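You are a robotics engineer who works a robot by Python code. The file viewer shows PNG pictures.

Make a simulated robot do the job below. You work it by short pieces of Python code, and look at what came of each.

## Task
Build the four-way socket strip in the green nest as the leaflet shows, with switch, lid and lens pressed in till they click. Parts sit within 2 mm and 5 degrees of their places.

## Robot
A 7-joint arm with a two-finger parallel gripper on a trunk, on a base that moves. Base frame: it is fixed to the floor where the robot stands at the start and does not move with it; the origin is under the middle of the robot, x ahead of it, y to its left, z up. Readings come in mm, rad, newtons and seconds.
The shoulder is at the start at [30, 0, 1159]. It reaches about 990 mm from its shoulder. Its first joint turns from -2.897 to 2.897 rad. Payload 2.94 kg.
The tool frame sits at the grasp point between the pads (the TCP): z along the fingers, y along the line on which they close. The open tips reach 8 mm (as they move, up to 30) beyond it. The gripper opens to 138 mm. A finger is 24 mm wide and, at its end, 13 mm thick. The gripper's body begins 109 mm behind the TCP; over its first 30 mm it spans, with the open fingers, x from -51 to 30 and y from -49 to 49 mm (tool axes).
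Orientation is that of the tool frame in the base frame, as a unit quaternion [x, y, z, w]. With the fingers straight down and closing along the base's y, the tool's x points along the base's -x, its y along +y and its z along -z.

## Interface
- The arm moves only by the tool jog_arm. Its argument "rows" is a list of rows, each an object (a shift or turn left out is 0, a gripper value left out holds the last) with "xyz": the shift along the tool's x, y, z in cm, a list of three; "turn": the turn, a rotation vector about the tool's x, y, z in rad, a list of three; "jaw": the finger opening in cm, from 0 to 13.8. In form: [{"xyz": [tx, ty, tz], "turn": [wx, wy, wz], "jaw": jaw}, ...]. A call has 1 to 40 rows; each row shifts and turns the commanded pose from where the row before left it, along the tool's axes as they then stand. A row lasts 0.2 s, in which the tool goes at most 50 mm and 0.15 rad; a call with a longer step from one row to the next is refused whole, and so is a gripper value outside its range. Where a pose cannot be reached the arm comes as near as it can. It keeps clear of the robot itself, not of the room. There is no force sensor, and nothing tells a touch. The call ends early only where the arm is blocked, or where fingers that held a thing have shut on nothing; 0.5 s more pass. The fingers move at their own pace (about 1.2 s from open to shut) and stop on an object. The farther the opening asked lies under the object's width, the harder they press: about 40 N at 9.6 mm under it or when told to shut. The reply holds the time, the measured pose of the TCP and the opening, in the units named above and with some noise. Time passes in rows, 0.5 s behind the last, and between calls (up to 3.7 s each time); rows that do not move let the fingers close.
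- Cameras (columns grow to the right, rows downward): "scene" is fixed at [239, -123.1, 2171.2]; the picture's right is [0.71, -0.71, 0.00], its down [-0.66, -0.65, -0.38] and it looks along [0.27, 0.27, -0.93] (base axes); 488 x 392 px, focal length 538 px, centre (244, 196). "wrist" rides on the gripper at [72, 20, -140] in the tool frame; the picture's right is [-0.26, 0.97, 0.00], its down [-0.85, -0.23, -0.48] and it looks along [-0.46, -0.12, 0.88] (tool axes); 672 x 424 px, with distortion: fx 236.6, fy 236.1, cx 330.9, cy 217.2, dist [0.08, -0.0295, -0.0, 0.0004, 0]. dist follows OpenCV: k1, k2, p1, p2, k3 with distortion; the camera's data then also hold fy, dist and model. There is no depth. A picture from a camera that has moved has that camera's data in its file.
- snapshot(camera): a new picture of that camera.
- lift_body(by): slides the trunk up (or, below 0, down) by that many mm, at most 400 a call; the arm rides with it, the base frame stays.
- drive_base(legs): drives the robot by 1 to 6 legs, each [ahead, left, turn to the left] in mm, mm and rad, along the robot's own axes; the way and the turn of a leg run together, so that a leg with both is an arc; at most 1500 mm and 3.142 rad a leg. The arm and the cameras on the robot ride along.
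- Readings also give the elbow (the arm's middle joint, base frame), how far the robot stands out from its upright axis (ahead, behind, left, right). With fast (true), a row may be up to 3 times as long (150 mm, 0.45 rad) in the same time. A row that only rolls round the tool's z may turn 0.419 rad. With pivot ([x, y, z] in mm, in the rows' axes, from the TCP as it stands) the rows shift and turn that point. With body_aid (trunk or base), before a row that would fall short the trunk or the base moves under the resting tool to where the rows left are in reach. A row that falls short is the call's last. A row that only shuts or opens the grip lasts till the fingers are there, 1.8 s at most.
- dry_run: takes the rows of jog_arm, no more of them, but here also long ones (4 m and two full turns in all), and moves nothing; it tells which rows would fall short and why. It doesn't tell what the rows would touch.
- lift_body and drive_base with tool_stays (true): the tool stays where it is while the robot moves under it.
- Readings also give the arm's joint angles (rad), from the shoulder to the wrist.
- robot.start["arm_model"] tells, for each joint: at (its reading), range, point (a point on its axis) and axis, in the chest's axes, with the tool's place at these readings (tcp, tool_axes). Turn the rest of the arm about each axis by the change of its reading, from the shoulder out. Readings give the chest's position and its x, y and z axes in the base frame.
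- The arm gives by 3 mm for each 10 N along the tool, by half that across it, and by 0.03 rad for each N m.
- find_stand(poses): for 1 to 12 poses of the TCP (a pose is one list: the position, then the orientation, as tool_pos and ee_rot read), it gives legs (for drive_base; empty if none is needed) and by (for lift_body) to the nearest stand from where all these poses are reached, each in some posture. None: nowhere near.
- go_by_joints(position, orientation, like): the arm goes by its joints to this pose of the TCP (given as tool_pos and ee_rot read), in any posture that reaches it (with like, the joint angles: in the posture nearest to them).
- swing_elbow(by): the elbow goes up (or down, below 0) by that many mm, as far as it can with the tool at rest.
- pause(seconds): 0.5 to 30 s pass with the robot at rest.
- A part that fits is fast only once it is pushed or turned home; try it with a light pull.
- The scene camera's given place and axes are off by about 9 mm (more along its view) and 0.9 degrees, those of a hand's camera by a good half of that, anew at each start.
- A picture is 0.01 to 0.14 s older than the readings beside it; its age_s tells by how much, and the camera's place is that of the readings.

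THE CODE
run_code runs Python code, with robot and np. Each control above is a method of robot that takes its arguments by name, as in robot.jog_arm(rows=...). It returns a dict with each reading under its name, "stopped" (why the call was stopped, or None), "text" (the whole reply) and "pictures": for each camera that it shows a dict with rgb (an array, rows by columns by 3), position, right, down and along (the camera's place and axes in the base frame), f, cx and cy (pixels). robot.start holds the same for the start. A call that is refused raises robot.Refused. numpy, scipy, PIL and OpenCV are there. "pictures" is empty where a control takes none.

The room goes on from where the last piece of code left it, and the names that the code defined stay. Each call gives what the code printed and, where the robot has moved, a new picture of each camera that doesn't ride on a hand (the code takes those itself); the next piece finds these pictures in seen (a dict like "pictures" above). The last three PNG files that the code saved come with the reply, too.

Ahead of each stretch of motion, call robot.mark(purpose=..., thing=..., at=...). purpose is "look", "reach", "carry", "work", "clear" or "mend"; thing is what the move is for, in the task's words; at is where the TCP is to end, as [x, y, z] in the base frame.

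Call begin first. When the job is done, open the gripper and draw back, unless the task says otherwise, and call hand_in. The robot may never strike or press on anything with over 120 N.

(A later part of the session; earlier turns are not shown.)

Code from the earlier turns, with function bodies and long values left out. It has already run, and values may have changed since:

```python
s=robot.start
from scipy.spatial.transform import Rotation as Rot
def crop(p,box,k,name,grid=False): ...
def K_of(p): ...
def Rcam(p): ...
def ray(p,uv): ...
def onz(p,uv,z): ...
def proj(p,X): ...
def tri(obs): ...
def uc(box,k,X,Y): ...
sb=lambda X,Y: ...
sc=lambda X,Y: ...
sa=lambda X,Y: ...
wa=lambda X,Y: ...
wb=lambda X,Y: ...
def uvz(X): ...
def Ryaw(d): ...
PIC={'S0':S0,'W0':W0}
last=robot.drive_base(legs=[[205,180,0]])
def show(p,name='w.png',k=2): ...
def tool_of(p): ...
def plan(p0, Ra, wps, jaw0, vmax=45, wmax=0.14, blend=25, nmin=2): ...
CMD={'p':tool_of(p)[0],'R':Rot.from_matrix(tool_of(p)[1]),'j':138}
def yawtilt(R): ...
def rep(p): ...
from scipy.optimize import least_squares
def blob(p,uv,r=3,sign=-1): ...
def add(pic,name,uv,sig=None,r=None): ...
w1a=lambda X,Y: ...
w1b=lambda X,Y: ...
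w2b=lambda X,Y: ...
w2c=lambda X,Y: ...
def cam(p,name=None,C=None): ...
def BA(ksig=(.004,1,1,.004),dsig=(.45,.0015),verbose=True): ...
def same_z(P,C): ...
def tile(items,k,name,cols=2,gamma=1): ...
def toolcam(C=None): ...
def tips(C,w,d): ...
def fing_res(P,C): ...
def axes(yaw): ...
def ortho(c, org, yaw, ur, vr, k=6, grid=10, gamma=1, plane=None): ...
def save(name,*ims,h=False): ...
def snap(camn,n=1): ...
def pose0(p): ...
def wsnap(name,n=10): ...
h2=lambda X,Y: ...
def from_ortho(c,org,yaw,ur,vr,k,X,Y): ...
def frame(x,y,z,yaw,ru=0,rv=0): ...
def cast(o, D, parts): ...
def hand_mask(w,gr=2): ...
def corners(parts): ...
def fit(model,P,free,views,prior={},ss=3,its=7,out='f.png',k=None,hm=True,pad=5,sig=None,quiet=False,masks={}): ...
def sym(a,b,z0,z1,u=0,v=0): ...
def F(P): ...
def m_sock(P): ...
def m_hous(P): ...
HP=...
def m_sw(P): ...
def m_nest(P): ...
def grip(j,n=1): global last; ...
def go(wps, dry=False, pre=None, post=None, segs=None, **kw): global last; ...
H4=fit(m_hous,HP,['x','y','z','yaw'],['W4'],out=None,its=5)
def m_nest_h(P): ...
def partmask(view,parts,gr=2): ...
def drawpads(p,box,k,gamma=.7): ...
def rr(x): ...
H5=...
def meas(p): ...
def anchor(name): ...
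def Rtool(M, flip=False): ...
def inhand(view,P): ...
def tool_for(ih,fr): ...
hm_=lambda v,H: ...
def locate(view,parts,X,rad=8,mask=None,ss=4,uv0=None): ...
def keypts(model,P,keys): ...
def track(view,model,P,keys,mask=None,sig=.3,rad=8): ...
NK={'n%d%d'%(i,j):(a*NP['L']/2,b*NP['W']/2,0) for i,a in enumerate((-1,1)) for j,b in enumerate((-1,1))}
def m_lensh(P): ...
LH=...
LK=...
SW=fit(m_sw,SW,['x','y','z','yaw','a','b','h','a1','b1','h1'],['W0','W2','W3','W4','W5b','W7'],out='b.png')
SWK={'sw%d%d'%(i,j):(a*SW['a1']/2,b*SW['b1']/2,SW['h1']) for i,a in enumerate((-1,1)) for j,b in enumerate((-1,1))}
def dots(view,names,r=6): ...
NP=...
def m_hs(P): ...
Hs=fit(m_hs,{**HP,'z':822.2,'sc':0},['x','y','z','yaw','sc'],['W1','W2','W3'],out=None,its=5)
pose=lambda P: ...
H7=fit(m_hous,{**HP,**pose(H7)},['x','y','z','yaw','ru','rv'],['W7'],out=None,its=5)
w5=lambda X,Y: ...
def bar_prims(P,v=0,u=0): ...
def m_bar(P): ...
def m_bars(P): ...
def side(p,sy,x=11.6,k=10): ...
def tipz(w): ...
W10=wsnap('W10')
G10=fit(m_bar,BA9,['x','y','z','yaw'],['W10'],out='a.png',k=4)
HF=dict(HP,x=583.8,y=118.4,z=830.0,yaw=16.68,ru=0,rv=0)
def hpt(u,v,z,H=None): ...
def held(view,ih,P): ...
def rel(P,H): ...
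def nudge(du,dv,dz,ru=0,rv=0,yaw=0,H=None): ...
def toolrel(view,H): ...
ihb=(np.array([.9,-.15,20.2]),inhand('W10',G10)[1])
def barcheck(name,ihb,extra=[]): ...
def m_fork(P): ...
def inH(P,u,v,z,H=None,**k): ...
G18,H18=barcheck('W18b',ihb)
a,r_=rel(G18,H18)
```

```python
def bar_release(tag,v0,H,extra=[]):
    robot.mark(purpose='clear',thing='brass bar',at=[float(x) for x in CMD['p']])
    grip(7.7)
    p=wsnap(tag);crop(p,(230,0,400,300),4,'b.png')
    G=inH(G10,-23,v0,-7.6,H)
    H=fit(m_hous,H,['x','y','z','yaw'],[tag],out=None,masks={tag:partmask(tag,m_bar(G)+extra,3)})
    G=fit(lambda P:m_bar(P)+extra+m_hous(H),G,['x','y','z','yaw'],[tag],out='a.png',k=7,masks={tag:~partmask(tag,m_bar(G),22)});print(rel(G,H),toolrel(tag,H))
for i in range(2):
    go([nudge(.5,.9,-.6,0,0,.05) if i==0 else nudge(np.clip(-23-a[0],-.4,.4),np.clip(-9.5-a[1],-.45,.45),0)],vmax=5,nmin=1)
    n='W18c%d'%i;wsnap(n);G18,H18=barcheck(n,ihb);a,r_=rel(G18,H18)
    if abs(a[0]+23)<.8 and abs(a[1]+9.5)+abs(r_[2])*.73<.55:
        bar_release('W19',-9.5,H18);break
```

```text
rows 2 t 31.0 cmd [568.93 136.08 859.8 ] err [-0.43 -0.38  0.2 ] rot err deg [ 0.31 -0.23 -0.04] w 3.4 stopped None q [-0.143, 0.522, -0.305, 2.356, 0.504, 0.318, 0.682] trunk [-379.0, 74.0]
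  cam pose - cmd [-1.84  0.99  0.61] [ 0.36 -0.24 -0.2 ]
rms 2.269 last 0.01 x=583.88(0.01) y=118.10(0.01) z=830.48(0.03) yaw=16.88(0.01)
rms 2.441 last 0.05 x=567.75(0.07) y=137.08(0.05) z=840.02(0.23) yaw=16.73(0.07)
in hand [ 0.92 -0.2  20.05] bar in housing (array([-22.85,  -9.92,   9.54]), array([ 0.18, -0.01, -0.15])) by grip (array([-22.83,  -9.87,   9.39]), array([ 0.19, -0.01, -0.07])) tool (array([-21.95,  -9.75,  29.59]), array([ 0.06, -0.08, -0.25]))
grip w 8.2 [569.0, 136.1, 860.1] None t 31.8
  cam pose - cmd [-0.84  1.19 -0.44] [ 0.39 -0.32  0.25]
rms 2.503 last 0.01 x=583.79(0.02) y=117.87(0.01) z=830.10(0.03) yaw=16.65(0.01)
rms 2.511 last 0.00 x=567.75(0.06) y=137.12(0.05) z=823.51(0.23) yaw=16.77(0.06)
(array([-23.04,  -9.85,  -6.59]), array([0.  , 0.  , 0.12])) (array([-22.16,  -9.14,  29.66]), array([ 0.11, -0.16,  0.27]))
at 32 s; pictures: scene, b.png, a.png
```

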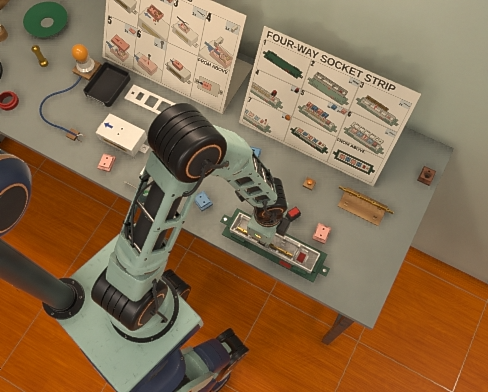

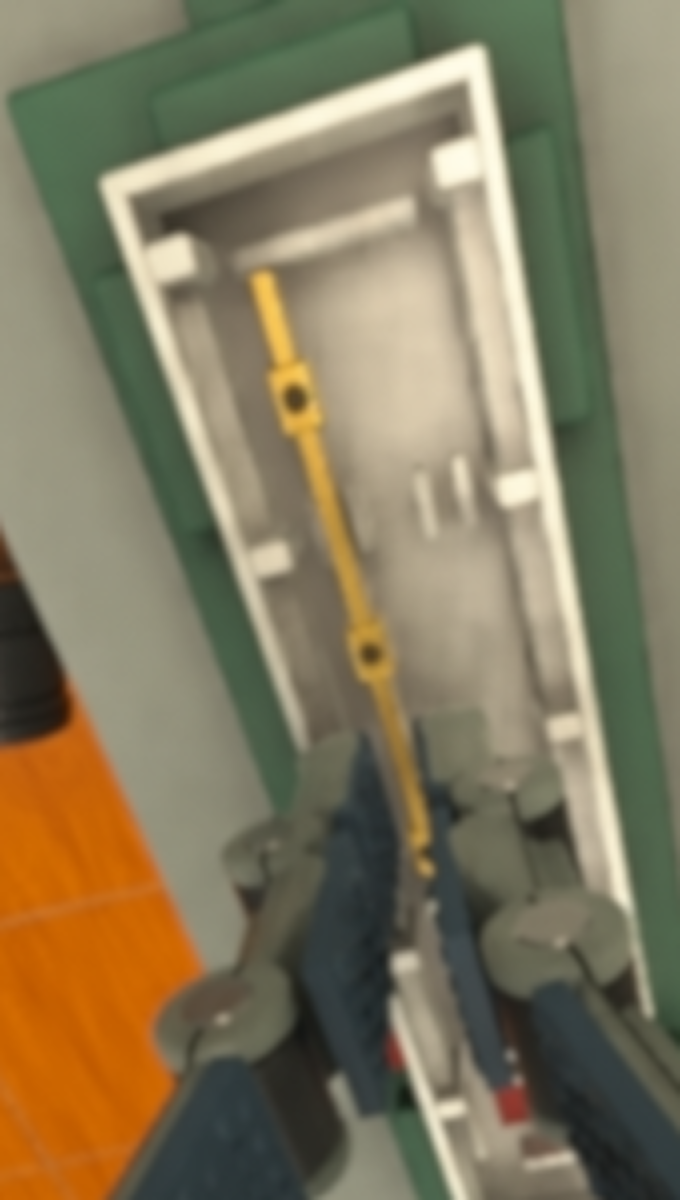

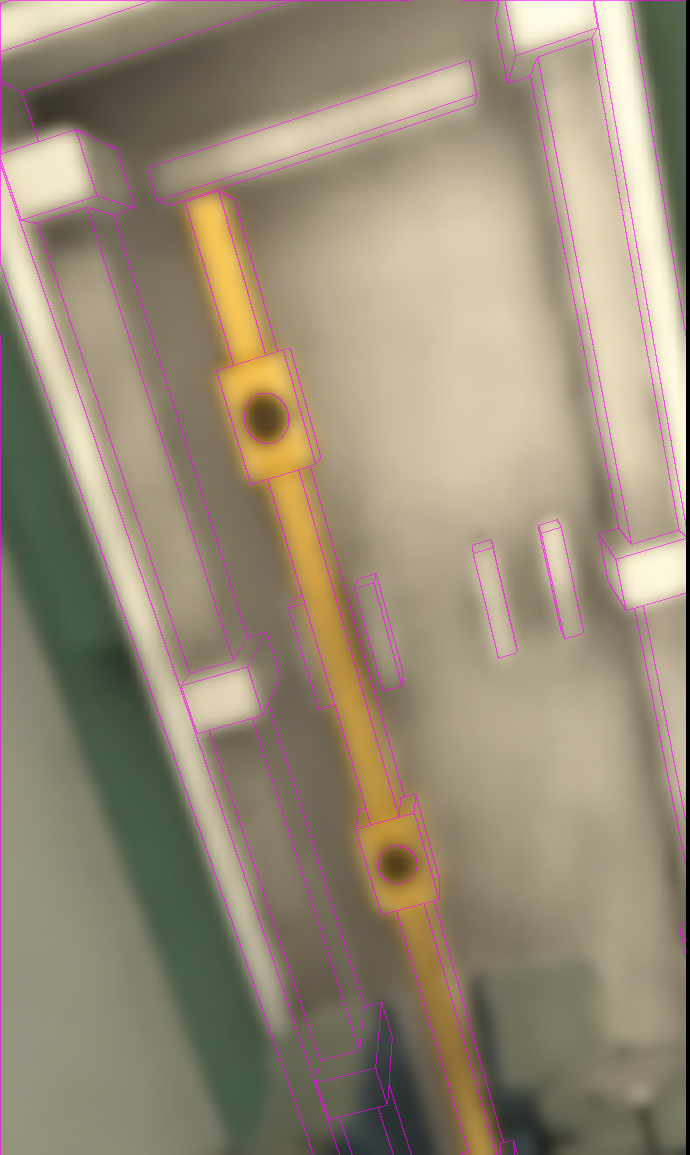

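```python
HIST=[]  # [cmd p, cmd R, measured p, measured R, weight]
def hist_add(p,w=1,cmd=None):
    c=cmd or p['cmd'];m=meas(p);HIST.append([np.array(c[0]),Rot.from_matrix(c[1]),m[0],m[1],w])
hist_add(W10,1,(np.array([815.23,19.19,837.45]),meas(W10)[1].as_matrix()))
for n,w in(('W11',1),('W12',.5),('W15',.4),('W17',.5),('W18b',.5),('W18c0',.5),('W19',1)): hist_add(PIC[n],w)
def recal(quiet=False):
    c=CMD['p'].copy()
    def ap(x,p,R): G=Rot.from_rotvec(x[3:]);return c+G.apply(p-c)+x[:3],G*R
    def res(x):
        r=[]
        for p,R,pm,Rq,w in HIST:
            a,B=ap(x,p,R);r+=[(a-pm)/.7*w,(B*Rq.inv()).as_rotvec()/np.array([.0025,.0025,.004])*w]
        return np.concatenate(r)
    x=least_squares(res,np.zeros(6),loss='soft_l1').x
    for h in HIST:h[0],h[1]=ap(x,h[0],h[1])
    CMD['p'],CMD['R']=ap(x,CMD['p'],CMD['R'])
    if not quiet: print('recal',x[:3],np.degrees(x[3:]))
recal();print([(h[2]-h[0]).round(1) for h in HIST])
HF.update(x=583.95,y=118.2,yaw=16.75,z=830.1)
GB=fit(m_bar,{**G10,'x':847.5,'y':29.7,'z':816.5},['x','y','z','yaw'],['W9','W10'],out=None)
t,M=F(GB);pg=np.array([t[0],t[1],816.5+22.8]);p=CMD['p']
robot.mark(purpose='reach',thing='second brass bar',at=[float(a) for a in pg])
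go([(p+[8,-3,20],None),(pg+[-6,2,34],Rtool(M),16),(pg+[0,0,12],None)],vmax=44,blend=14,segs=[([(pg,None)],dict(vmax=12))],post=0)
W20=wsnap('W20');show(W20)
G20=fit(m_bar,GB,['x','y','z','yaw'],['W20'],out=None);ih=inhand('W20',G20);print(ih[0],ih[1]*57.3)
```

```text
recal [-0.53 -0.19  0.28] [ 0.26 -0.08  0.13]
[array([ 0.3, -0.4, -0.5]), array([-0.8, -1.1,  0.9]), array([-0.3, -0.2,  1.3]), array([ 0.7,  0.3, -0.5]), array([ 0.8,  0.5, -0.1]), array([0.3, 1. , 0.1]), array([-0.6,  0.5,  0.1]), array([ 0.1,  0.8, -0.3])]
rms 2.648 last 0.01 x=847.29(0.03) y=29.95(0.03) z=816.67(0.10) yaw=16.73(0.03)
rows 13 t 35.2 cmd [847.29  29.95 839.3 ] err [ 1.51 -0.85  0.4 ] rot err deg [-0.25  0.04 -0.15] w 3.0 stopped None q [0.042, 1.108, -0.379, 1.162, 0.417, 0.942, 0.815] trunk [-379.0, 74.0]
  cam pose - cmd [-0.67  1.89  0.24] [-0.18  0.   -0.18]
rms 3.277 last 0.02 x=847.35(0.06) y=30.35(0.04) z=816.54(0.18) yaw=16.70(0.06)
[ 0.17 -0.18 22.98] [[-57.3    0.08  -0.13]
 [  0.08  57.3   -0.06]
 [  0.13  -0.06 -57.3 ]]
at 35 s; pictures: scene, w.png
```

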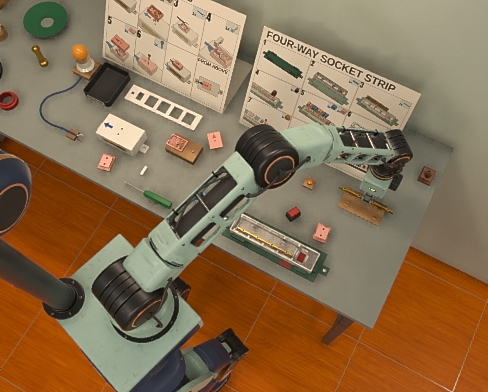

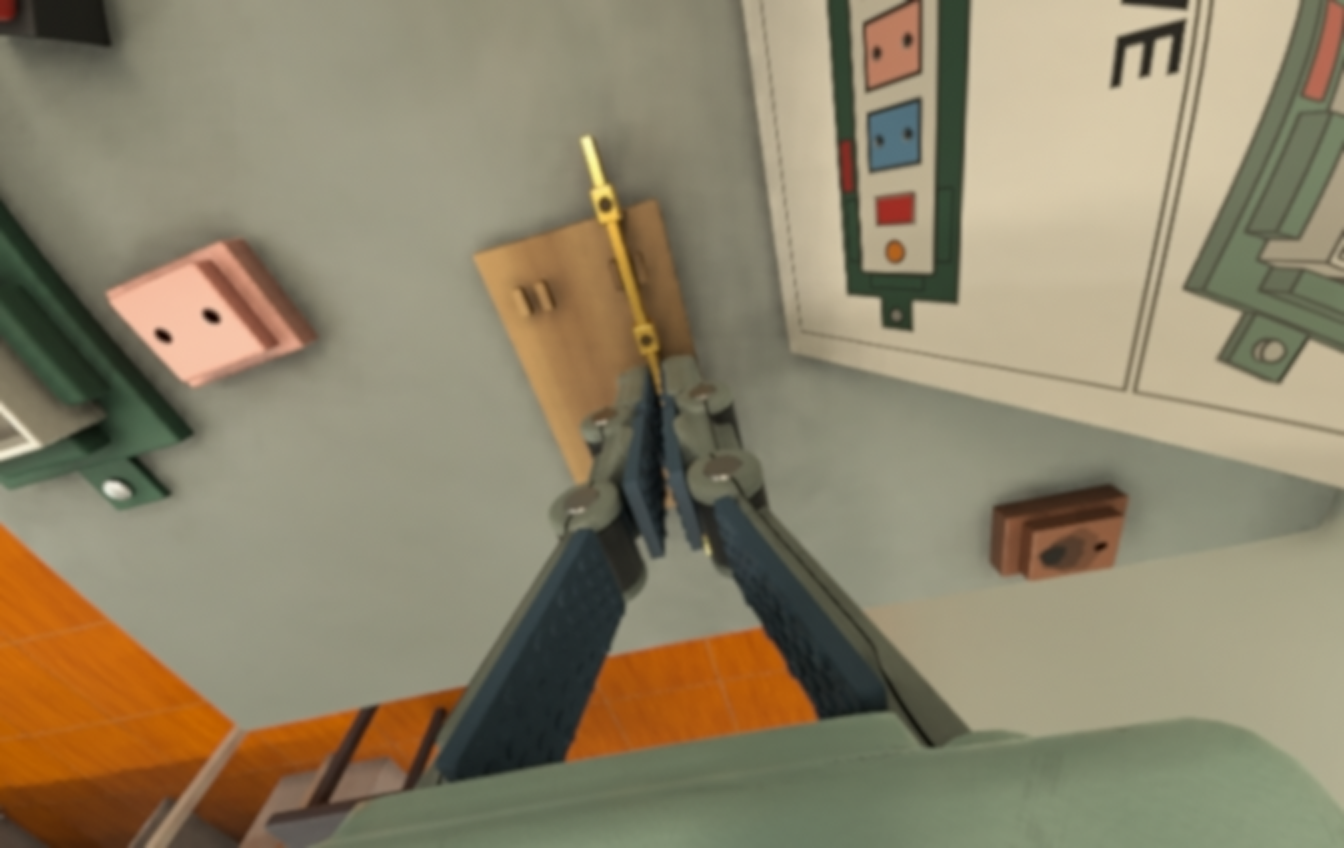

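```python
hist_add(W20);recal()
ihb=(np.array([.2,-.2,22.9]),ih[1]);Rh=Rtool(F(HF)[1]);pt=hpt(-23+.2,9.5+.2,30.0)+[.5,.7,-.2]
BAR1=lambda H:m_bar(inH(G10,-23.04,-9.85,-6.6,H))
robot.mark(purpose='carry',thing='second brass bar into its forks',at=[float(a) for a in pt])
p=CMD['p']
go([(p+[0,0,48],None),(pt+[0,0,28],Rh)],vmax=38,blend=18,segs=[([(pt,None)],dict(vmax=14))])
W21=wsnap('W21');show(W21);G21,H21=barcheck('W21',ihb,BAR1(HF))
```

```text
recal [0.11 0.18 0.14] [-0.04 -0.    0.01]
rows 14 t 38.4 cmd [587.17 143.53 859.9 ] err [ 0.43  0.17 -0.4 ] rot err deg [ 0.09 -0.07 -0.08] w 3.0 stopped None q [-0.175, 0.545, -0.312, 2.295, 0.469, 0.36, 0.749] trunk [-379.0, 74.0]
  cam pose - cmd [-0.9   1.38  0.34] [ 0.05 -0.07 -0.09]
rms 2.222 last 0.02 x=583.70(0.02) y=117.84(0.01) z=828.85(0.04) yaw=16.86(0.01)
rms 2.559 last 0.02 x=586.76(0.08) y=144.14(0.05) z=837.12(0.23) yaw=16.69(0.08)
in hand [ 0.15 -0.24 22.76] bar in housing (array([-24.29,  10.56,   8.26]), array([ 0.12,  0.17, -0.16])) by grip (array([-24.33,  10.59,   8.13]), array([ 0.12,  0.17, -0.08])) tool (array([-24.12,  10.77,  31.03]), array([ 0.06,  0.03, -0.16]))
at 38 s; pictures: scene, w.png, a.png
```

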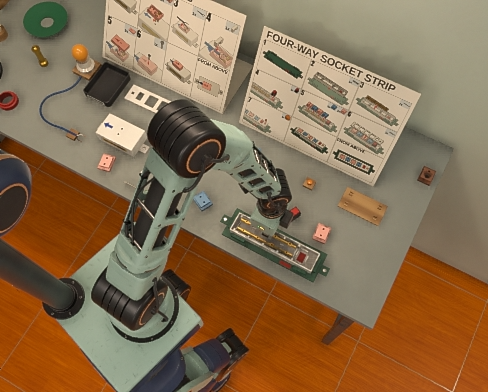

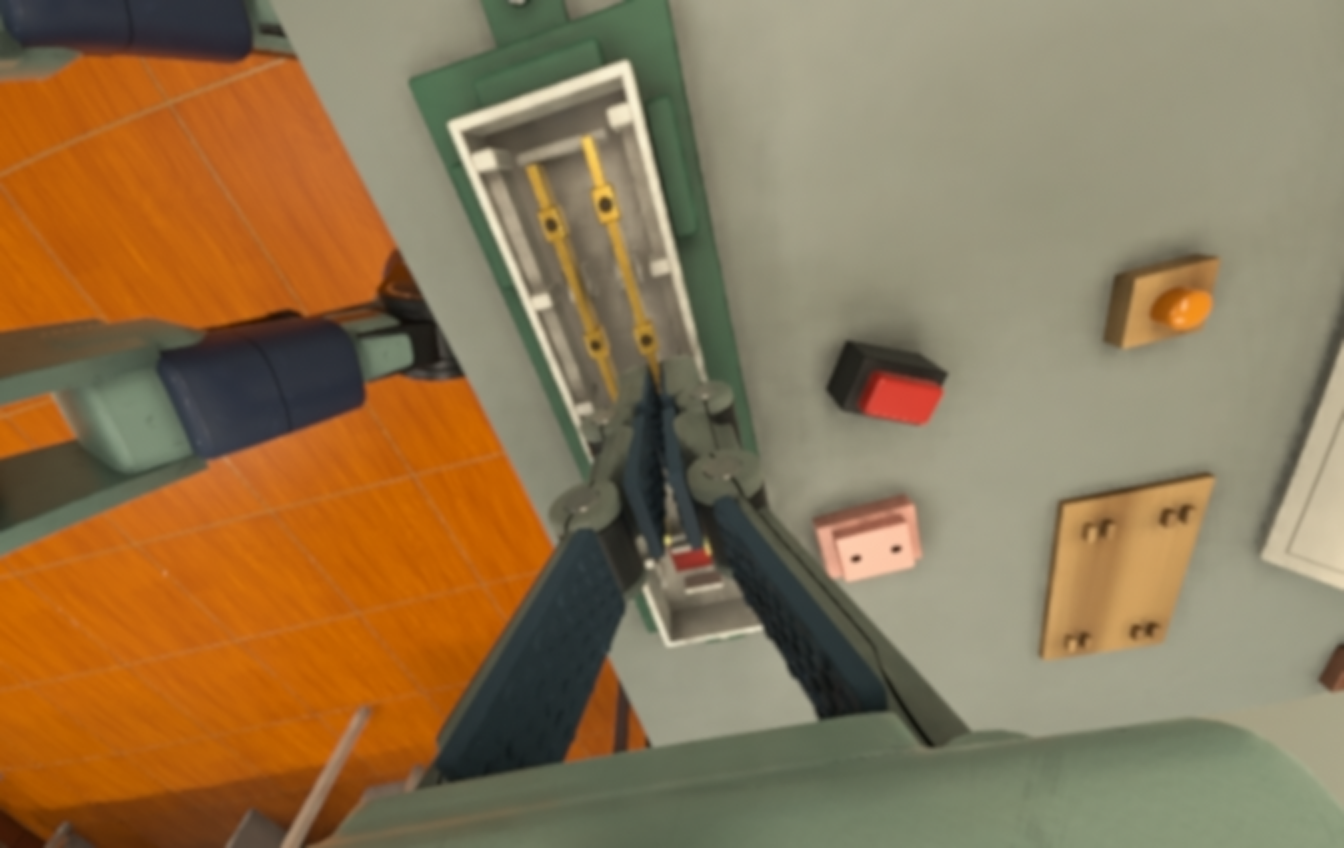

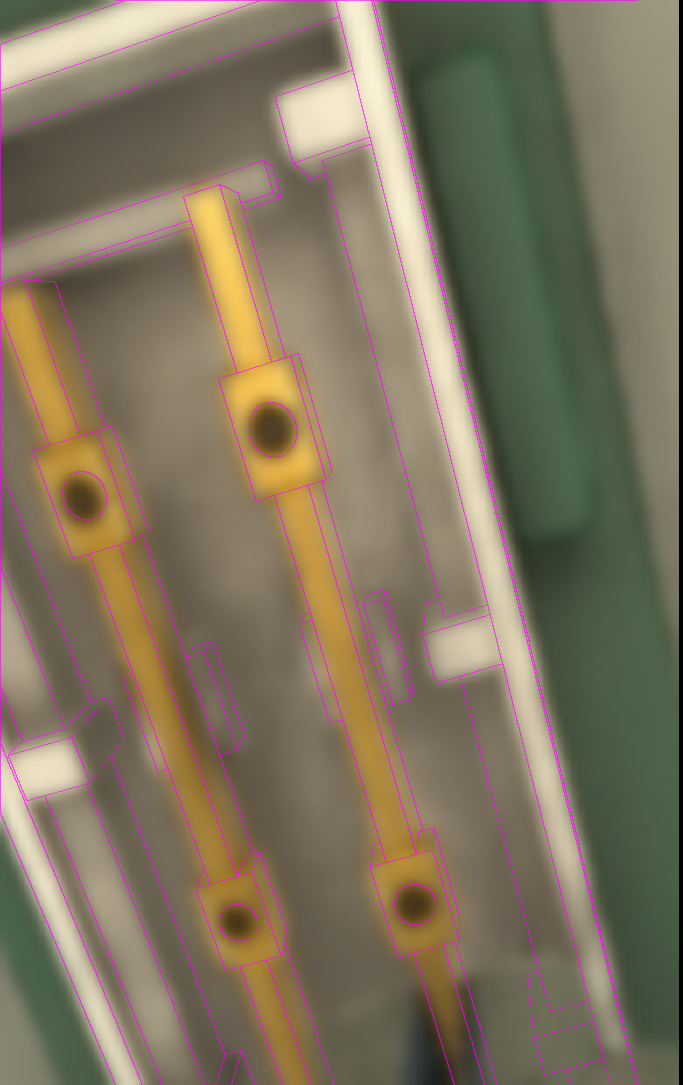

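```python
hist_add(W21)
def step(target,wait=2,n=1):
    global last
    rows,path,Re,j=plan(CMD['p'],CMD['R'],[target],CMD['j'],vmax=50,nmin=1)
    rows=[{'xyz':[float(a) for a in CMD['R'].inv().apply(target[0]-CMD['p'])/10],'turn':[float(a) for a in (CMD['R'].inv()*target[1]).as_rotvec()]}]+[{}]*wait
    last=robot.jog_arm(rows=rows);CMD.update(p=np.array(target[0]),R=target[1]);print('t',last['time'],'err',np.array(last['tool_pos'])-CMD['p'],'w',last['gripper_width'],last['stopped'])
for i in range(2):
    step(nudge(1.3,-1.0,-.8,0,-.1,.1) if i==0 else nudge(np.clip(-23-a[0],-.6,.6),np.clip(9.5-a[1],-.6,.6),0))
    n='W22_%d'%i;wsnap(n);G22,H22=barcheck(n,ihb,BAR1(HF));a,r_=rel(G22,H22)
    if abs(a[0]+23)<.8 and abs(a[1]-9.5)+abs(r_[2])*.73<.55:
        bar_release('W23',9.5,H22,BAR1(H22));break
```

```text
t 39.1 err [1.72 0.5  1.  ] w 3.0 None
  cam pose - cmd [-0.19  0.81  0.29] [ 0.18  0.01 -0.28]
rms 2.178 last 0.02 x=583.71(0.02) y=117.64(0.01) z=829.36(0.04) yaw=16.84(0.01)
rms 2.577 last 0.03 x=586.85(0.08) y=142.48(0.05) z=836.50(0.23) yaw=16.71(0.08)
in hand [ 0.12 -0.25 23.03] bar in housing (array([-22.86,  10.2 ,   7.14]), array([ 0.12,  0.12, -0.13])) by grip (array([-22.94,  10.25,   7.27]), array([ 0.12,  0.12, -0.09])) tool (array([-22.75,  10.42,  30.17]), array([ 0.07, -0.01, -0.17]))
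t 39.8 err [ 1.93  0.55 -0.3 ] w 3.0 None
  cam pose - cmd [-0.76  1.55  0.13] [ 0.14  0.08 -0.3 ]
rms 2.108 last 0.02 x=583.04(0.02) y=117.89(0.01) z=830.11(0.04) yaw=16.85(0.01)
rms 2.777 last 0.03 x=586.08(0.09) y=142.70(0.05) z=836.06(0.24) yaw=16.68(0.09)
in hand [ 0.13 -0.27 22.98] bar in housing (array([-22.86,  10.11,   5.96]), array([ 0.1 ,  0.11, -0.17])) by grip (array([-22.93,  10.17,   6.04]), array([ 0.1 ,  0.11, -0.11])) tool (array([-22.73,  10.36,  28.94]), array([ 0.04, -0.02, -0.19]))
at 40 s; pictures: scene, a.png
```

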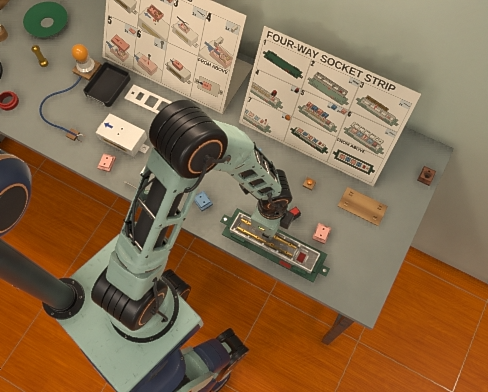

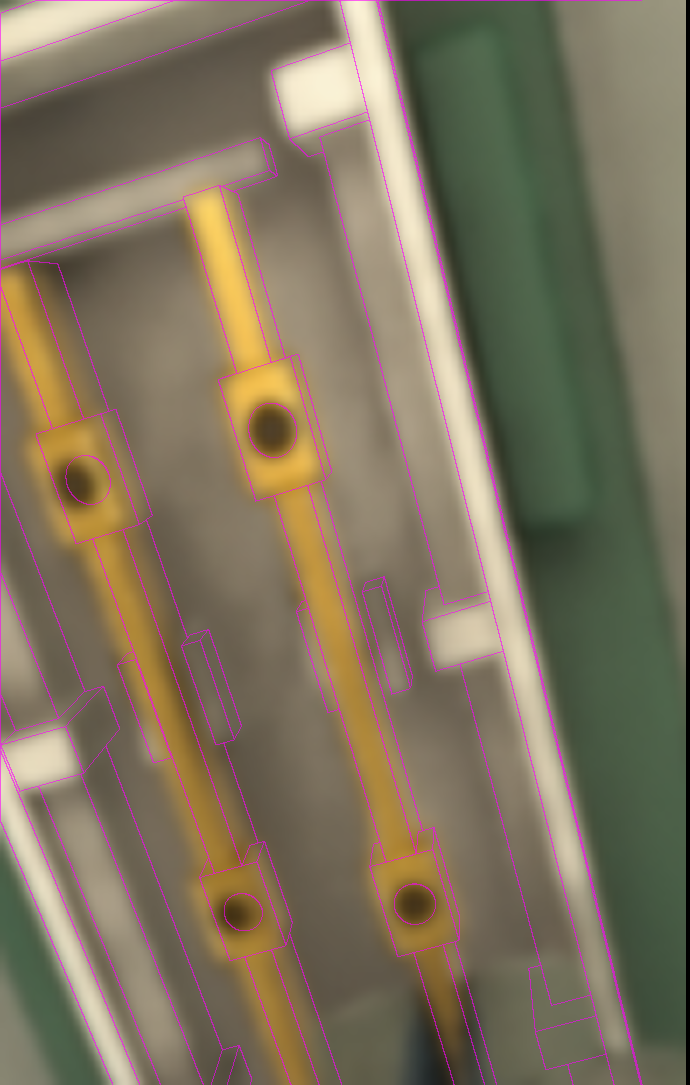

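```python
step(nudge(0,-.3,.5,0,0,0))
n='W22_2';wsnap(n);G22,H22=barcheck(n,ihb,BAR1(H22));a,r_=rel(G22,H22)
if abs(a[0]+23)<.8 and abs(a[1]-9.5)+abs(r_[2])*.73<.55 and toolrel(n,H22)[0][2]>29.0:
    bar_release('W23',9.5,H22,BAR1(H22))
```

```text
t 40.5 err [1.92 0.93 1.5 ] w 3.0 None
  cam pose - cmd [ 1.37  2.66 -0.27] [ 0.07  0.01 -0.33]
rms 2.189 last 0.03 x=583.30(0.02) y=118.25(0.01) z=829.94(0.04) yaw=16.80(0.01)
rms 2.543 last 0.01 x=586.54(0.08) y=143.11(0.05) z=836.98(0.24) yaw=16.69(0.08)
in hand [ 0.13 -0.24 23.03] bar in housing (array([-22.86,  10.28,   7.03]), array([ 0.11,  0.08, -0.11])) by grip (array([-22.93,  10.32,   7.17]), array([ 0.11,  0.08, -0.07])) tool (array([-22.75,  10.5 ,  30.07]), array([ 0.06, -0.05, -0.15]))
at 41 s; pictures: scene, a.png
```

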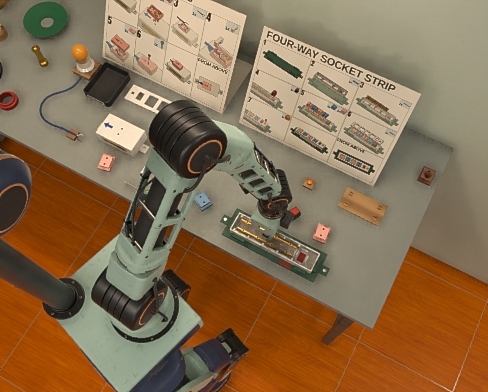

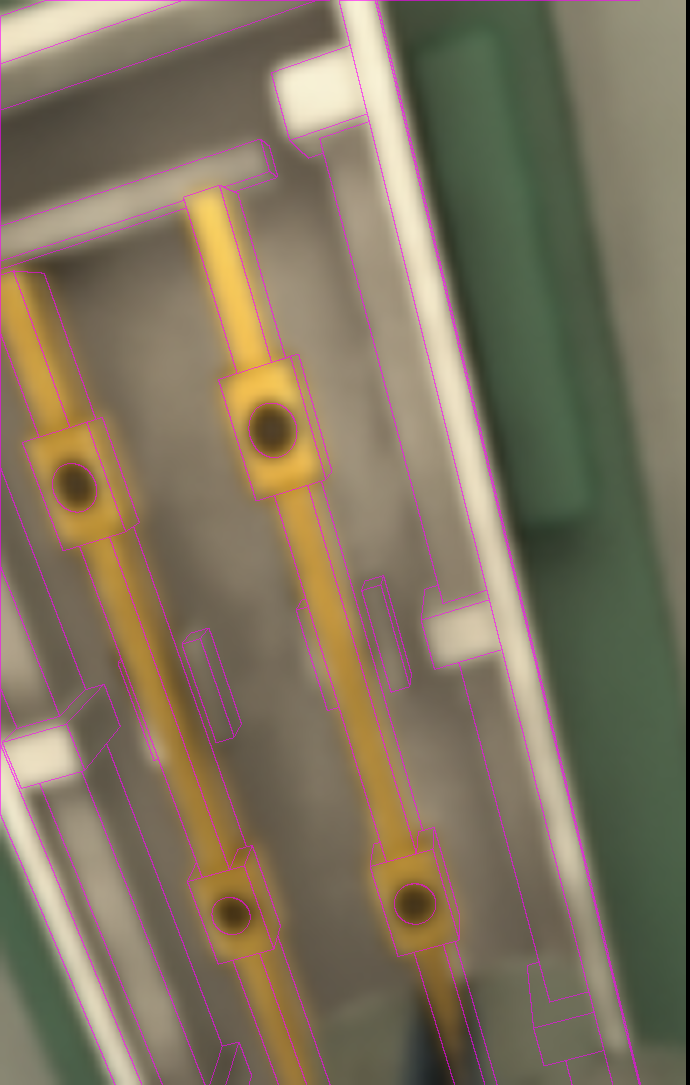

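```python
AM=s['arm_model']
def fk(q):
    R=np.eye(3);t=np.zeros(3)
    for i in range(7):
        a=np.array(AM['axis'][i]);a/=np.linalg.norm(a);pt_=np.array(AM['point'][i]);Ri=Rot.from_rotvec(a*(q[i]-AM['at'][i])).as_matrix()
        t=t+R@(pt_-Ri@pt_);R=R@Ri
    C=np.array(last['chest axes']).T;return np.array(last['chest position'])+C@(t+R@np.array(AM['tcp'])),C@R@np.array(AM['tool_axes']).T
def jac(q):
    p,R=fk(q);M=F(HF)[1];J=[]
    for i in range(7):
        p2,R2=fk(np.array(q)+np.eye(7)[i]*1e-3);J.append(np.r_[M.T@(p2-p),M.T@np.degrees(Rot.from_matrix(R2@R.T).as_rotvec())])
    return np.array(J)
print(jac(last['joint angles']))
for n in['W11','W12','W13','W14','W15','W16','W17','W18','W18b','W18c0','W19','W21','W22_0','W22_1','W22_2']:
    p=PIC[n];q=p['rd']['joint angles'];t,M=F(HF);print(n,q,'fk',M.T@(fk(q)[0]-t),'cmd',M.T@(p['cmd'][0]-t),'rd',M.T@(p['tcp']-t),'cam',M.T@(p['poses'][0][0]-t))
```

```text
[[ 0.33 -0.14  0.   -0.   -0.   -0.06]
 [-0.04 -0.3  -0.34 -0.06  0.01  0.  ]
 [-0.43  0.13 -0.05  0.    0.03  0.05]
 [-0.2  -0.56 -0.14 -0.05  0.02 -0.01]
 [-0.06  0.07 -0.    0.01  0.01 -0.05]
 [-0.2  -0.18  0.   -0.04  0.04 -0.  ]
 [ 0.    0.   -0.    0.   -0.   -0.06]]
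W11 [-0.145, 0.506, -0.314, 2.358, 0.492, 0.335, 0.679] fk [-21.09 -10.52  34.95] cmd [-22.35  -9.56  33.9 ] rd [-21.57 -10.58  34.8 ] cam [-21.41 -11.93  35.35]
W12 [-0.136, 0.531, -0.3, 2.347, 0.504, 0.326, 0.675] fk [-21.51  -8.71  27.7 ] cmd [-22.89  -8.06  26.6 ] rd [-21.94  -8.7   28.2 ] cam [-23.56  -9.32  28.17]
W13 [-0.141, 0.531, -0.302, 2.349, 0.506, 0.319, 0.682] fk [-21.27  -8.08  27.53] cmd [-22.39  -8.06  25.  ] rd [-21.97  -8.79  28.1 ] cam [-23.47  -9.81  27.41]
W14 [-0.14, 0.527, -0.302, 2.351, 0.506, 0.316, 0.681] fk [-20.59  -7.63  28.57] cmd [-22.39  -8.06  28.2 ] rd [-21.53  -7.36  26.9 ] cam [-22.48  -8.68  28.09]
W15 [-0.141, 0.527, -0.302, 2.354, 0.508, 0.314, 0.681] fk [-21.24  -8.68  28.18] cmd [-22.6   -8.76  28.9 ] rd [-22.25  -7.66  29.4 ] cam [-23.1   -9.48  27.9 ]
W16 [-0.141, 0.527, -0.302, 2.354, 0.508, 0.314, 0.682] fk [-21.24  -8.68  28.18] cmd [-22.6   -8.76  28.9 ] rd [-22.32  -7.54  29.5 ] cam [-23.18  -9.31  28.09]
W17 [-0.145, 0.522, -0.305, 2.354, 0.504, 0.318, 0.684] fk [-21.64  -8.02  29.93] cmd [-22.5   -9.16  30.3 ] rd [-21.59  -8.59  30.8 ] cam [-23.78  -9.04  30.16]
W18 [-0.145, 0.522, -0.307, 2.354, 0.504, 0.318, 0.684] fk [-20.82  -8.3   30.02] cmd [-22.25  -9.58  30.3 ] rd [-21.56  -8.5   30.8 ] cam [-23.81  -8.9   30.07]
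W18b [-0.147, 0.518, -0.309, 2.36, 0.503, 0.318, 0.686] fk [-21.69 -10.51  30.62] cmd [-21.95 -10.13  30.3 ] rd [-22.23  -9.65  30.2 ] cam [-23.39 -10.53  31.07]
W18c0 [-0.143, 0.522, -0.305, 2.356, 0.504, 0.318, 0.682] fk [-21.47  -9.4   29.67] cmd [-21.45  -9.23  29.7 ] rd [-21.21  -9.75  29.9 ] cam [-22.92 -10.71  30.31]
W19 [-0.141, 0.522, -0.304, 2.354, 0.501, 0.318, 0.677] fk [-20.67  -8.62  29.88] cmd [-21.45  -9.23  29.7 ] rd [-21.45  -9.16  30.  ] cam [-22.83  -9.69  29.26]
W21 [-0.175, 0.545, -0.312, 2.295, 0.469, 0.36, 0.749] fk [-23.35  11.18  30.68] cmd [-23.33  10.38  29.8 ] rd [-23.37  10.84  29.4 ] cam [-24.91   9.91  30.14]
W22_0 [-0.169, 0.546, -0.309, 2.295, 0.471, 0.356, 0.744] fk [-22.05  11.35  30.19] cmd [-22.03   9.38  29.  ] rd [-22.02  11.17  30.  ] cam [-22.85   9.44  29.29]
W22_1 [-0.166, 0.55, -0.307, 2.295, 0.473, 0.354, 0.742] fk [-21.81  10.52  28.73] cmd [-22.16   8.78  29.  ] rd [-22.13  10.79  28.7 ] cam [-23.87   8.5   29.13]
W22_2 [-0.168, 0.548, -0.309, 2.295, 0.471, 0.356, 0.744] fk [-21.8   10.62  29.51] cmd [-22.16   8.48  29.5 ] rd [-22.5   10.58  31.  ] cam [-24.32  10.55  29.23]
at 41 s; pictures: none, as the robot has not moved
```

```python
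step(nudge(0,-.45,0,0,0,0),wait=1)
n='W22_3';wsnap(n);G22,H22=barcheck(n,ihb,BAR1(H22));a,r_=rel(G22,H22);print(last['joint angles'])
if abs(a[0]+23)<.8 and abs(a[1]-9.5)+abs(r_[2])*.73<.55 and toolrel(n,H22)[0][2]>29.0:
    bar_release('W23',9.5,H22,BAR1(H22))
```

```text
t 41.1 err [ 3.15 -1.44 -0.3 ] w 3.0 None
  cam pose - cmd [ 2.43  0.65 -0.95] [ 0.14  0.   -0.31]
rms 2.265 last 0.04 x=583.71(0.02) y=118.28(0.01) z=829.22(0.04) yaw=16.81(0.01)
rms 2.506 last 0.03 x=586.94(0.08) y=141.57(0.05) z=836.40(0.24) yaw=16.75(0.08)
in hand [ 0.15 -0.16 22.79] bar in housing (array([-21.36,   9.83,   7.18]), array([ 0.12,  0.1 , -0.06])) by grip (array([-21.41,   9.79,   7.06]), array([ 0.12,  0.1 , -0.08])) tool (array([-21.22,   9.97,  29.96]), array([ 0.07, -0.03, -0.16]))
[-0.162, 0.548, -0.309, 2.293, 0.471, 0.356, 0.74]
at 41 s; pictures: scene, a.png
```

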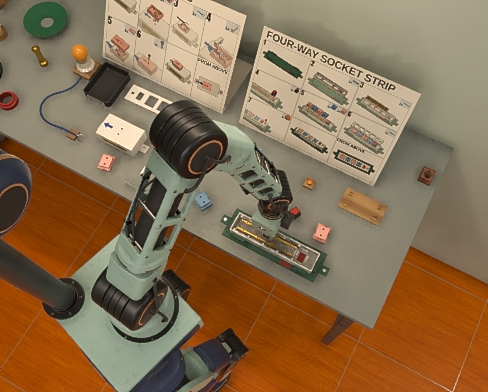

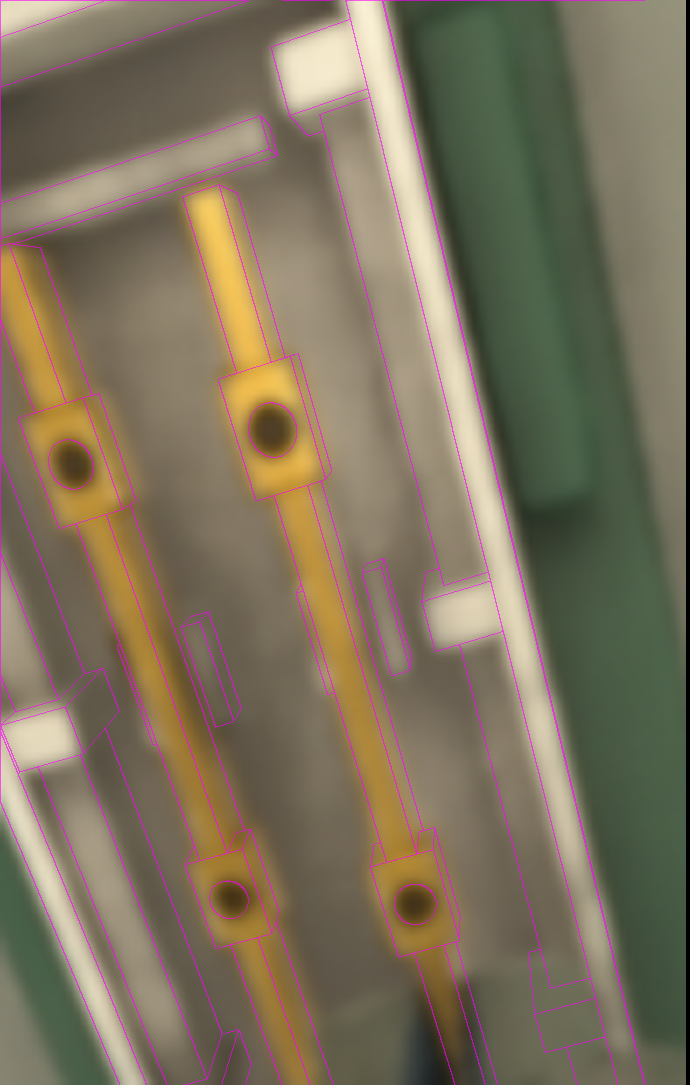

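```python
step((CMD['p']+[-.6,1.3,0],CMD['R']),wait=1)
n='W22_4';wsnap(n);G22,H22=barcheck(n,ihb,BAR1(H22));a,r_=rel(G22,H22);print(last['joint angles'],last['chest position'])
if abs(a[0]+23)<.8 and abs(a[1]-9.5)+abs(r_[2])*.73<.55 and toolrel(n,H22)[0][2]>29.0:
    bar_release('W23',9.5,H22,BAR1(H22))
```

```text
t 41.6 err [ 1.75  0.36 -0.1 ] w 3.0 None
  cam pose - cmd [1.02 0.77 0.3 ] [ 0.1  -0.13 -0.19]
rms 2.309 last 0.00 x=583.68(0.02) y=117.89(0.01) z=830.09(0.03) yaw=16.89(0.01)
rms 2.733 last 0.01 x=585.36(0.09) y=143.46(0.05) z=836.70(0.25) yaw=16.74(0.09)
in hand [ 0.12 -0.23 22.96] bar in housing (array([-23.98,   9.04,   6.61]), array([ 0.16,  0.08, -0.15])) by grip (array([-24.05,   9.07,   6.68]), array([ 0.16,  0.08, -0.11])) tool (array([-23.87,   9.23,  29.58]), array([ 0.1 , -0.05, -0.19]))
[-0.169, 0.546, -0.307, 2.3, 0.471, 0.353, 0.745] [206.7, 178.5, 1158.8]
at 42 s; pictures: scene, a.png
```

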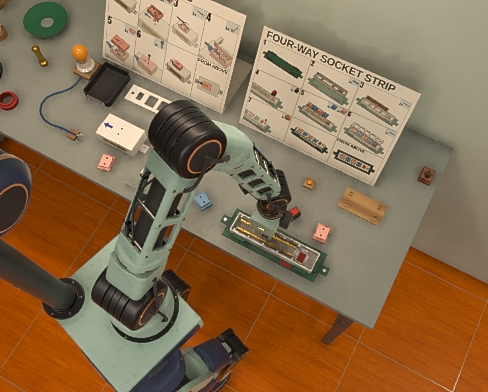

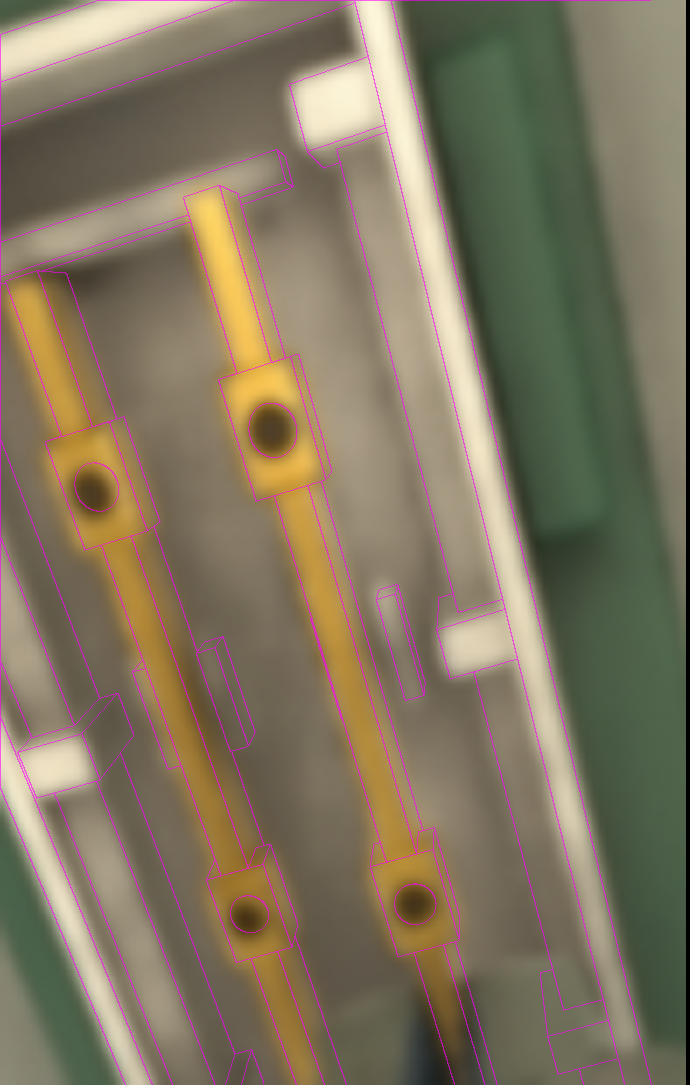

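```python
for n in['W11','W19','W20','W21','W22_0','W22_1','W22_2','W22_3','W22_4']: print(n,PIC[n]['rd']['chest position'],PIC[n]['rd']['robot x, y, heading'],PIC[n]['rd']['chest axes'])
step(nudge(.6,.25,0),wait=1)
n='W22_5';wsnap(n);G22,H22=barcheck(n,ihb,BAR1(H22));a,r_=rel(G22,H22);print(last['joint angles'],last['chest position'])
if abs(a[0]+23)<.8 and abs(a[1]-9.5)+abs(r_[2])*.73<.6 and toolrel(n,H22)[0][2]>29.0:
    bar_release('W23',9.5,H22,BAR1(H22))
```

```text
W11 [206.0, 179.4, 1159.8] [208.4, 178.4, 0.007] [[1.0, 0.0066, 0.0], [-0.0066, 1.0, 0.0], [0.0, 0.0, 1.0]]
W19 [206.7, 178.6, 1158.8] [208.4, 178.4, 0.007] [[1.0, 0.0066, 0.0], [-0.0066, 1.0, 0.0], [0.0, 0.0, 1.0]]
W20 [206.7, 178.6, 1158.8] [208.4, 178.4, 0.007] [[1.0, 0.0066, 0.0], [-0.0066, 1.0, 0.0], [0.0, 0.0, 1.0]]
W21 [206.7, 178.5, 1158.8] [208.4, 178.4, 0.007] [[1.0, 0.0066, 0.0], [-0.0066, 1.0, 0.0001], [0.0, -0.0001, 1.0]]
W22_0 [206.7, 178.6, 1158.8] [208.4, 178.4, 0.007] [[1.0, 0.0066, 0.0], [-0.0066, 1.0, 0.0], [0.0, 0.0, 1.0]]
W22_1 [206.7, 178.6, 1158.8] [208.4, 178.4, 0.007] [[1.0, 0.0066, 0.0], [-0.0066, 1.0, 0.0], [0.0, 0.0, 1.0]]
W22_2 [206.7, 178.6, 1158.8] [208.4, 178.4, 0.007] [[1.0, 0.0066, -0.0001], [-0.0066, 1.0, 0.0], [0.0001, 0.0, 1.0]]
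W22_3 [206.7, 178.4, 1158.8] [208.4, 178.4, 0.007] [[1.0, 0.0066, 0.0], [-0.0066, 1.0, 0.0001], [0.0, -0.0001, 1.0]]
W22_4 [206.7, 178.5, 1158.8] [208.4, 178.4, 0.007] [[1.0, 0.0066, 0.0], [-0.0066, 1.0, 0.0], [0.0, 0.0, 1.0]]
t 42.1 err [2.14 0.76 0.9 ] w 3.0 None
  cam pose - cmd [1.8  1.2  0.32] [ 0.16  0.04 -0.27]
rms 2.214 last 0.01 x=583.53(0.02) y=118.35(0.01) z=830.29(0.03) yaw=16.84(0.01)
rms 2.545 last 0.03 x=586.14(0.08) y=143.26(0.05) z=837.13(0.22) yaw=16.71(0.08)
in hand [ 0.14 -0.23 22.87] bar in housing (array([-23.09,   9.71,   6.84]), array([ 0.11,  0.11, -0.13])) by grip (array([-23.15,   9.74,   6.82]), array([ 0.11,  0.11, -0.09])) tool (array([-22.95,   9.92,  29.72]), array([ 0.06, -0.02, -0.17]))
[-0.168, 0.548, -0.307, 2.297, 0.471, 0.354, 0.744] [206.7, 178.5, 1158.8]
grip w 8.1 [587.2, 143.3, 860.5] None t 42.9
  cam pose - cmd [1.74 1.29 0.33] [ 0.15  0.02 -0.27]
rms 2.383 last 0.02 x=583.94(0.02) y=118.56(0.01) z=830.43(0.03) yaw=16.73(0.01)
rms 2.782 last 0.16 x=586.58(0.07) y=143.52(0.05) z=823.57(0.22) yaw=16.45(0.08)
(array([-23.14,   9.71,  -6.85]), array([ 0.  ,  0.  , -0.28])) (array([-22.92,   9.41,  29.58]), array([ 0.06, -0.02, -0.05]))
at 43 s; pictures: scene, b.png, a.png
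```

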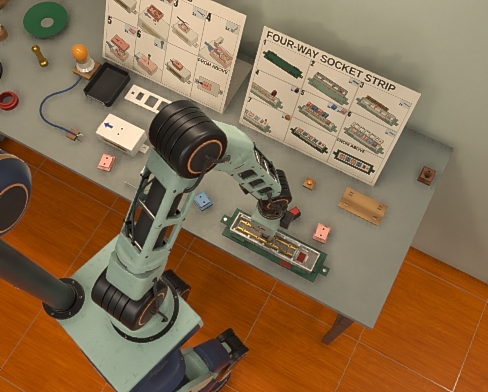

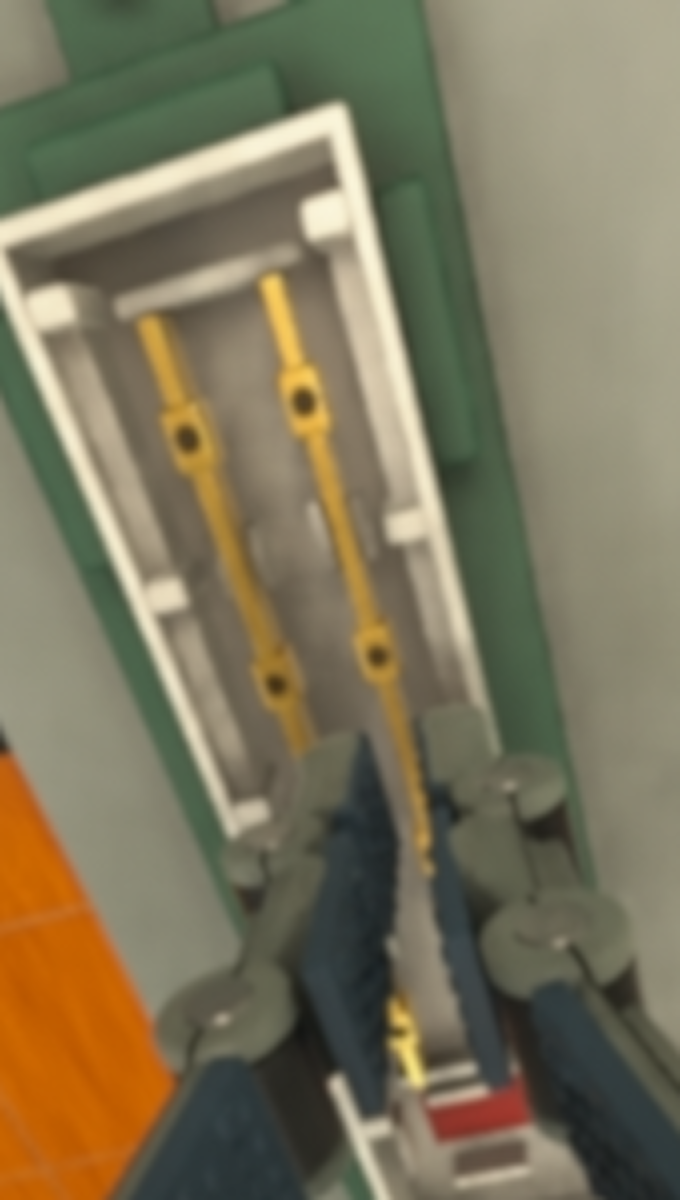

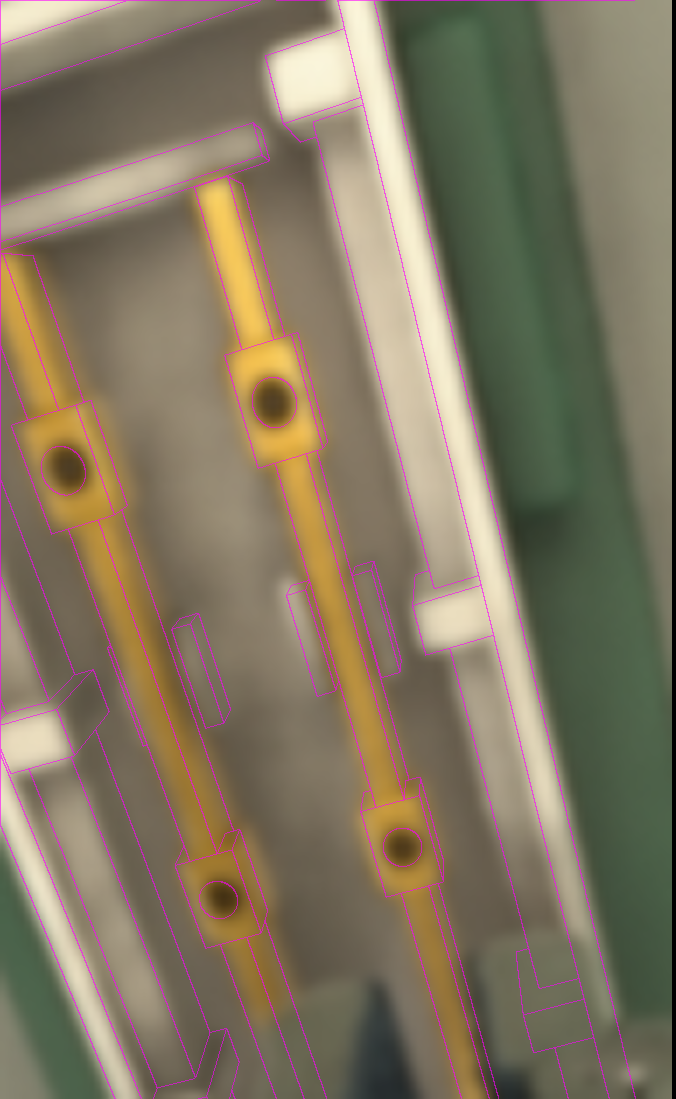

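```python
for h in HIST:h[4]*=.5
for n in('W22_2','W22_4','W22_5','W23'):hist_add(PIC[n])
recal()
for v in('W11','W21'):
    print(track(v,m_lensh,LH,LK),track(v,m_sw,SW,SWK),track(v,m_nest,NP,{k:NK[k] for k in['n00']}));dots(v,['p1a','p1b'],5)
dots('W10',['p1a','p1b'],8);dots('W20',['p1a','p1b'],8);dots('W10',['B0','B1'],3)
BA(dsig=(.6,.002),verbose=False)
SW=fit(m_sw,SW,['x','y','z','yaw','a','b','h','a1','b1','h1'],['W3','W5b','W8','W11','W21'],out='b.png')
def m_seat(P):
    B=[]
    for s_ in(1,-1): B+=[sym(P['st'],P['sl'],-P['H'],-P['sz'],u=P['su']+s_*P['sg']),sym(P['sl2'],P['st'],-P['H'],-P['sz2'],u=P['su'],v=s_*P['sg2'])]
    A=m_hous(P)[0][1];A=[b for b in A if not(66<(b[0]+b[1])/2<100 and b[5]>-P['floor']+1)]
    return [(F(P),A+B)]
def moved(view,H,H0):
    # the camera of a view as if the housing seen there stood at H0
    c=cam(view);a,M=F(H);b,N=F(H0);G=N@M.T;c['position']=b+G@(c['position']-a);c['right'],c['down'],c['along']=(G@Rcam(c)).T;return c
VS=[]
for v,H in(('W3',{**HP,**pose(Hs)}),('W4',H4),('W7',H7),('W5b',H5)):
    H=fit(m_hous,{**HP,**pose(H)},['x','y','z','yaw'],[v],out=None,its=4,quiet=True);VS.append(moved(v,H,HF))
H9=fit(m_hous,HF,['x','y','z'],['W9'],out=None,its=5);VS.append(moved('W9',H9,HF))
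_c=corners
corners=lambda parts:_c([(F(HF),[(60,98,-21,21,-20,-10)])])
ST=fit(m_seat,{**HF,'st':2,'sl':20,'sl2':14,'sz':11,'sz2':11,'sg':13.5},['st','sl','sl2','sz','sz2','sg','sg2','su','floor','ra','rb','e2','ez'],VS,out='a.png',its=9,pad=2,hm=False)
corners=_c
```

```text
recal [1.29 0.85 0.36] [ 0.09 -0.05 -0.22]
{'lh00': array([-0.2,  0.4]), 'lh01': array([-0.3,  0.6]), 'lh10': array([0.1, 0.3])} {'sw00': array([-0.5, -0.5]), 'sw01': array([0.2, 0.3]), 'sw10': array([-0.2, -0.4]), 'sw11': array([ 0.4, -0.3])} {'n00': array([0.9, 0.9])}
{'lh00': array([-1.3,  0.3]), 'lh01': array([-1.7,  0.5]), 'lh10': array([-1.1,  0.1])} {'sw00': array([-1.9,  0.1]), 'sw01': array([-1.1,  0.3]), 'sw10': array([-1.3, -0.6]), 'sw11': array([-0.6, -0.6])} {'n00': array([0.9, 1.8])}
chi2 106.70620778759161 dof 323
mount [-4.26 -2.59  6.52] [-0.51  0.15  0.37] sd [0.41 0.29 0.34] [0.1  0.08 0.07]
scene [-0.44 -3.52 -6.55] [-0.06 -0.3  -0.19] k [0.03 0.02 0.01 0.12] [0.24 0.3  0.43 0.34]
{}
rms 2.141 last 0.04 x=677.97(0.03) y=139.29(0.02) z=798.89(0.08) yaw=-10.46(0.07) a=23.46(0.04) b=32.56(0.07) h=22.73(0.10) a1=15.61(0.04) b1=24.91(0.05) h1=30.94(0.08)
rms 3.450 last 0.03 x=582.91(0.08) y=118.28(0.03) z=829.42(0.07)
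rms 3.229 last 0.05 st=2.53(0.06) sl=19.23(0.12) sl2=17.34(0.20) sz=9.94(0.03) sz2=9.99(0.08) sg=13.92(0.02) sg2=18.71(0.07) su=78.87(0.02) floor=19.67(0.05) ra=17.79(0.10) rb=25.24(0.10) e2=59.65(0.04) ez=12.34(0.07)
at 43 s; pictures: b.png, a.png
```

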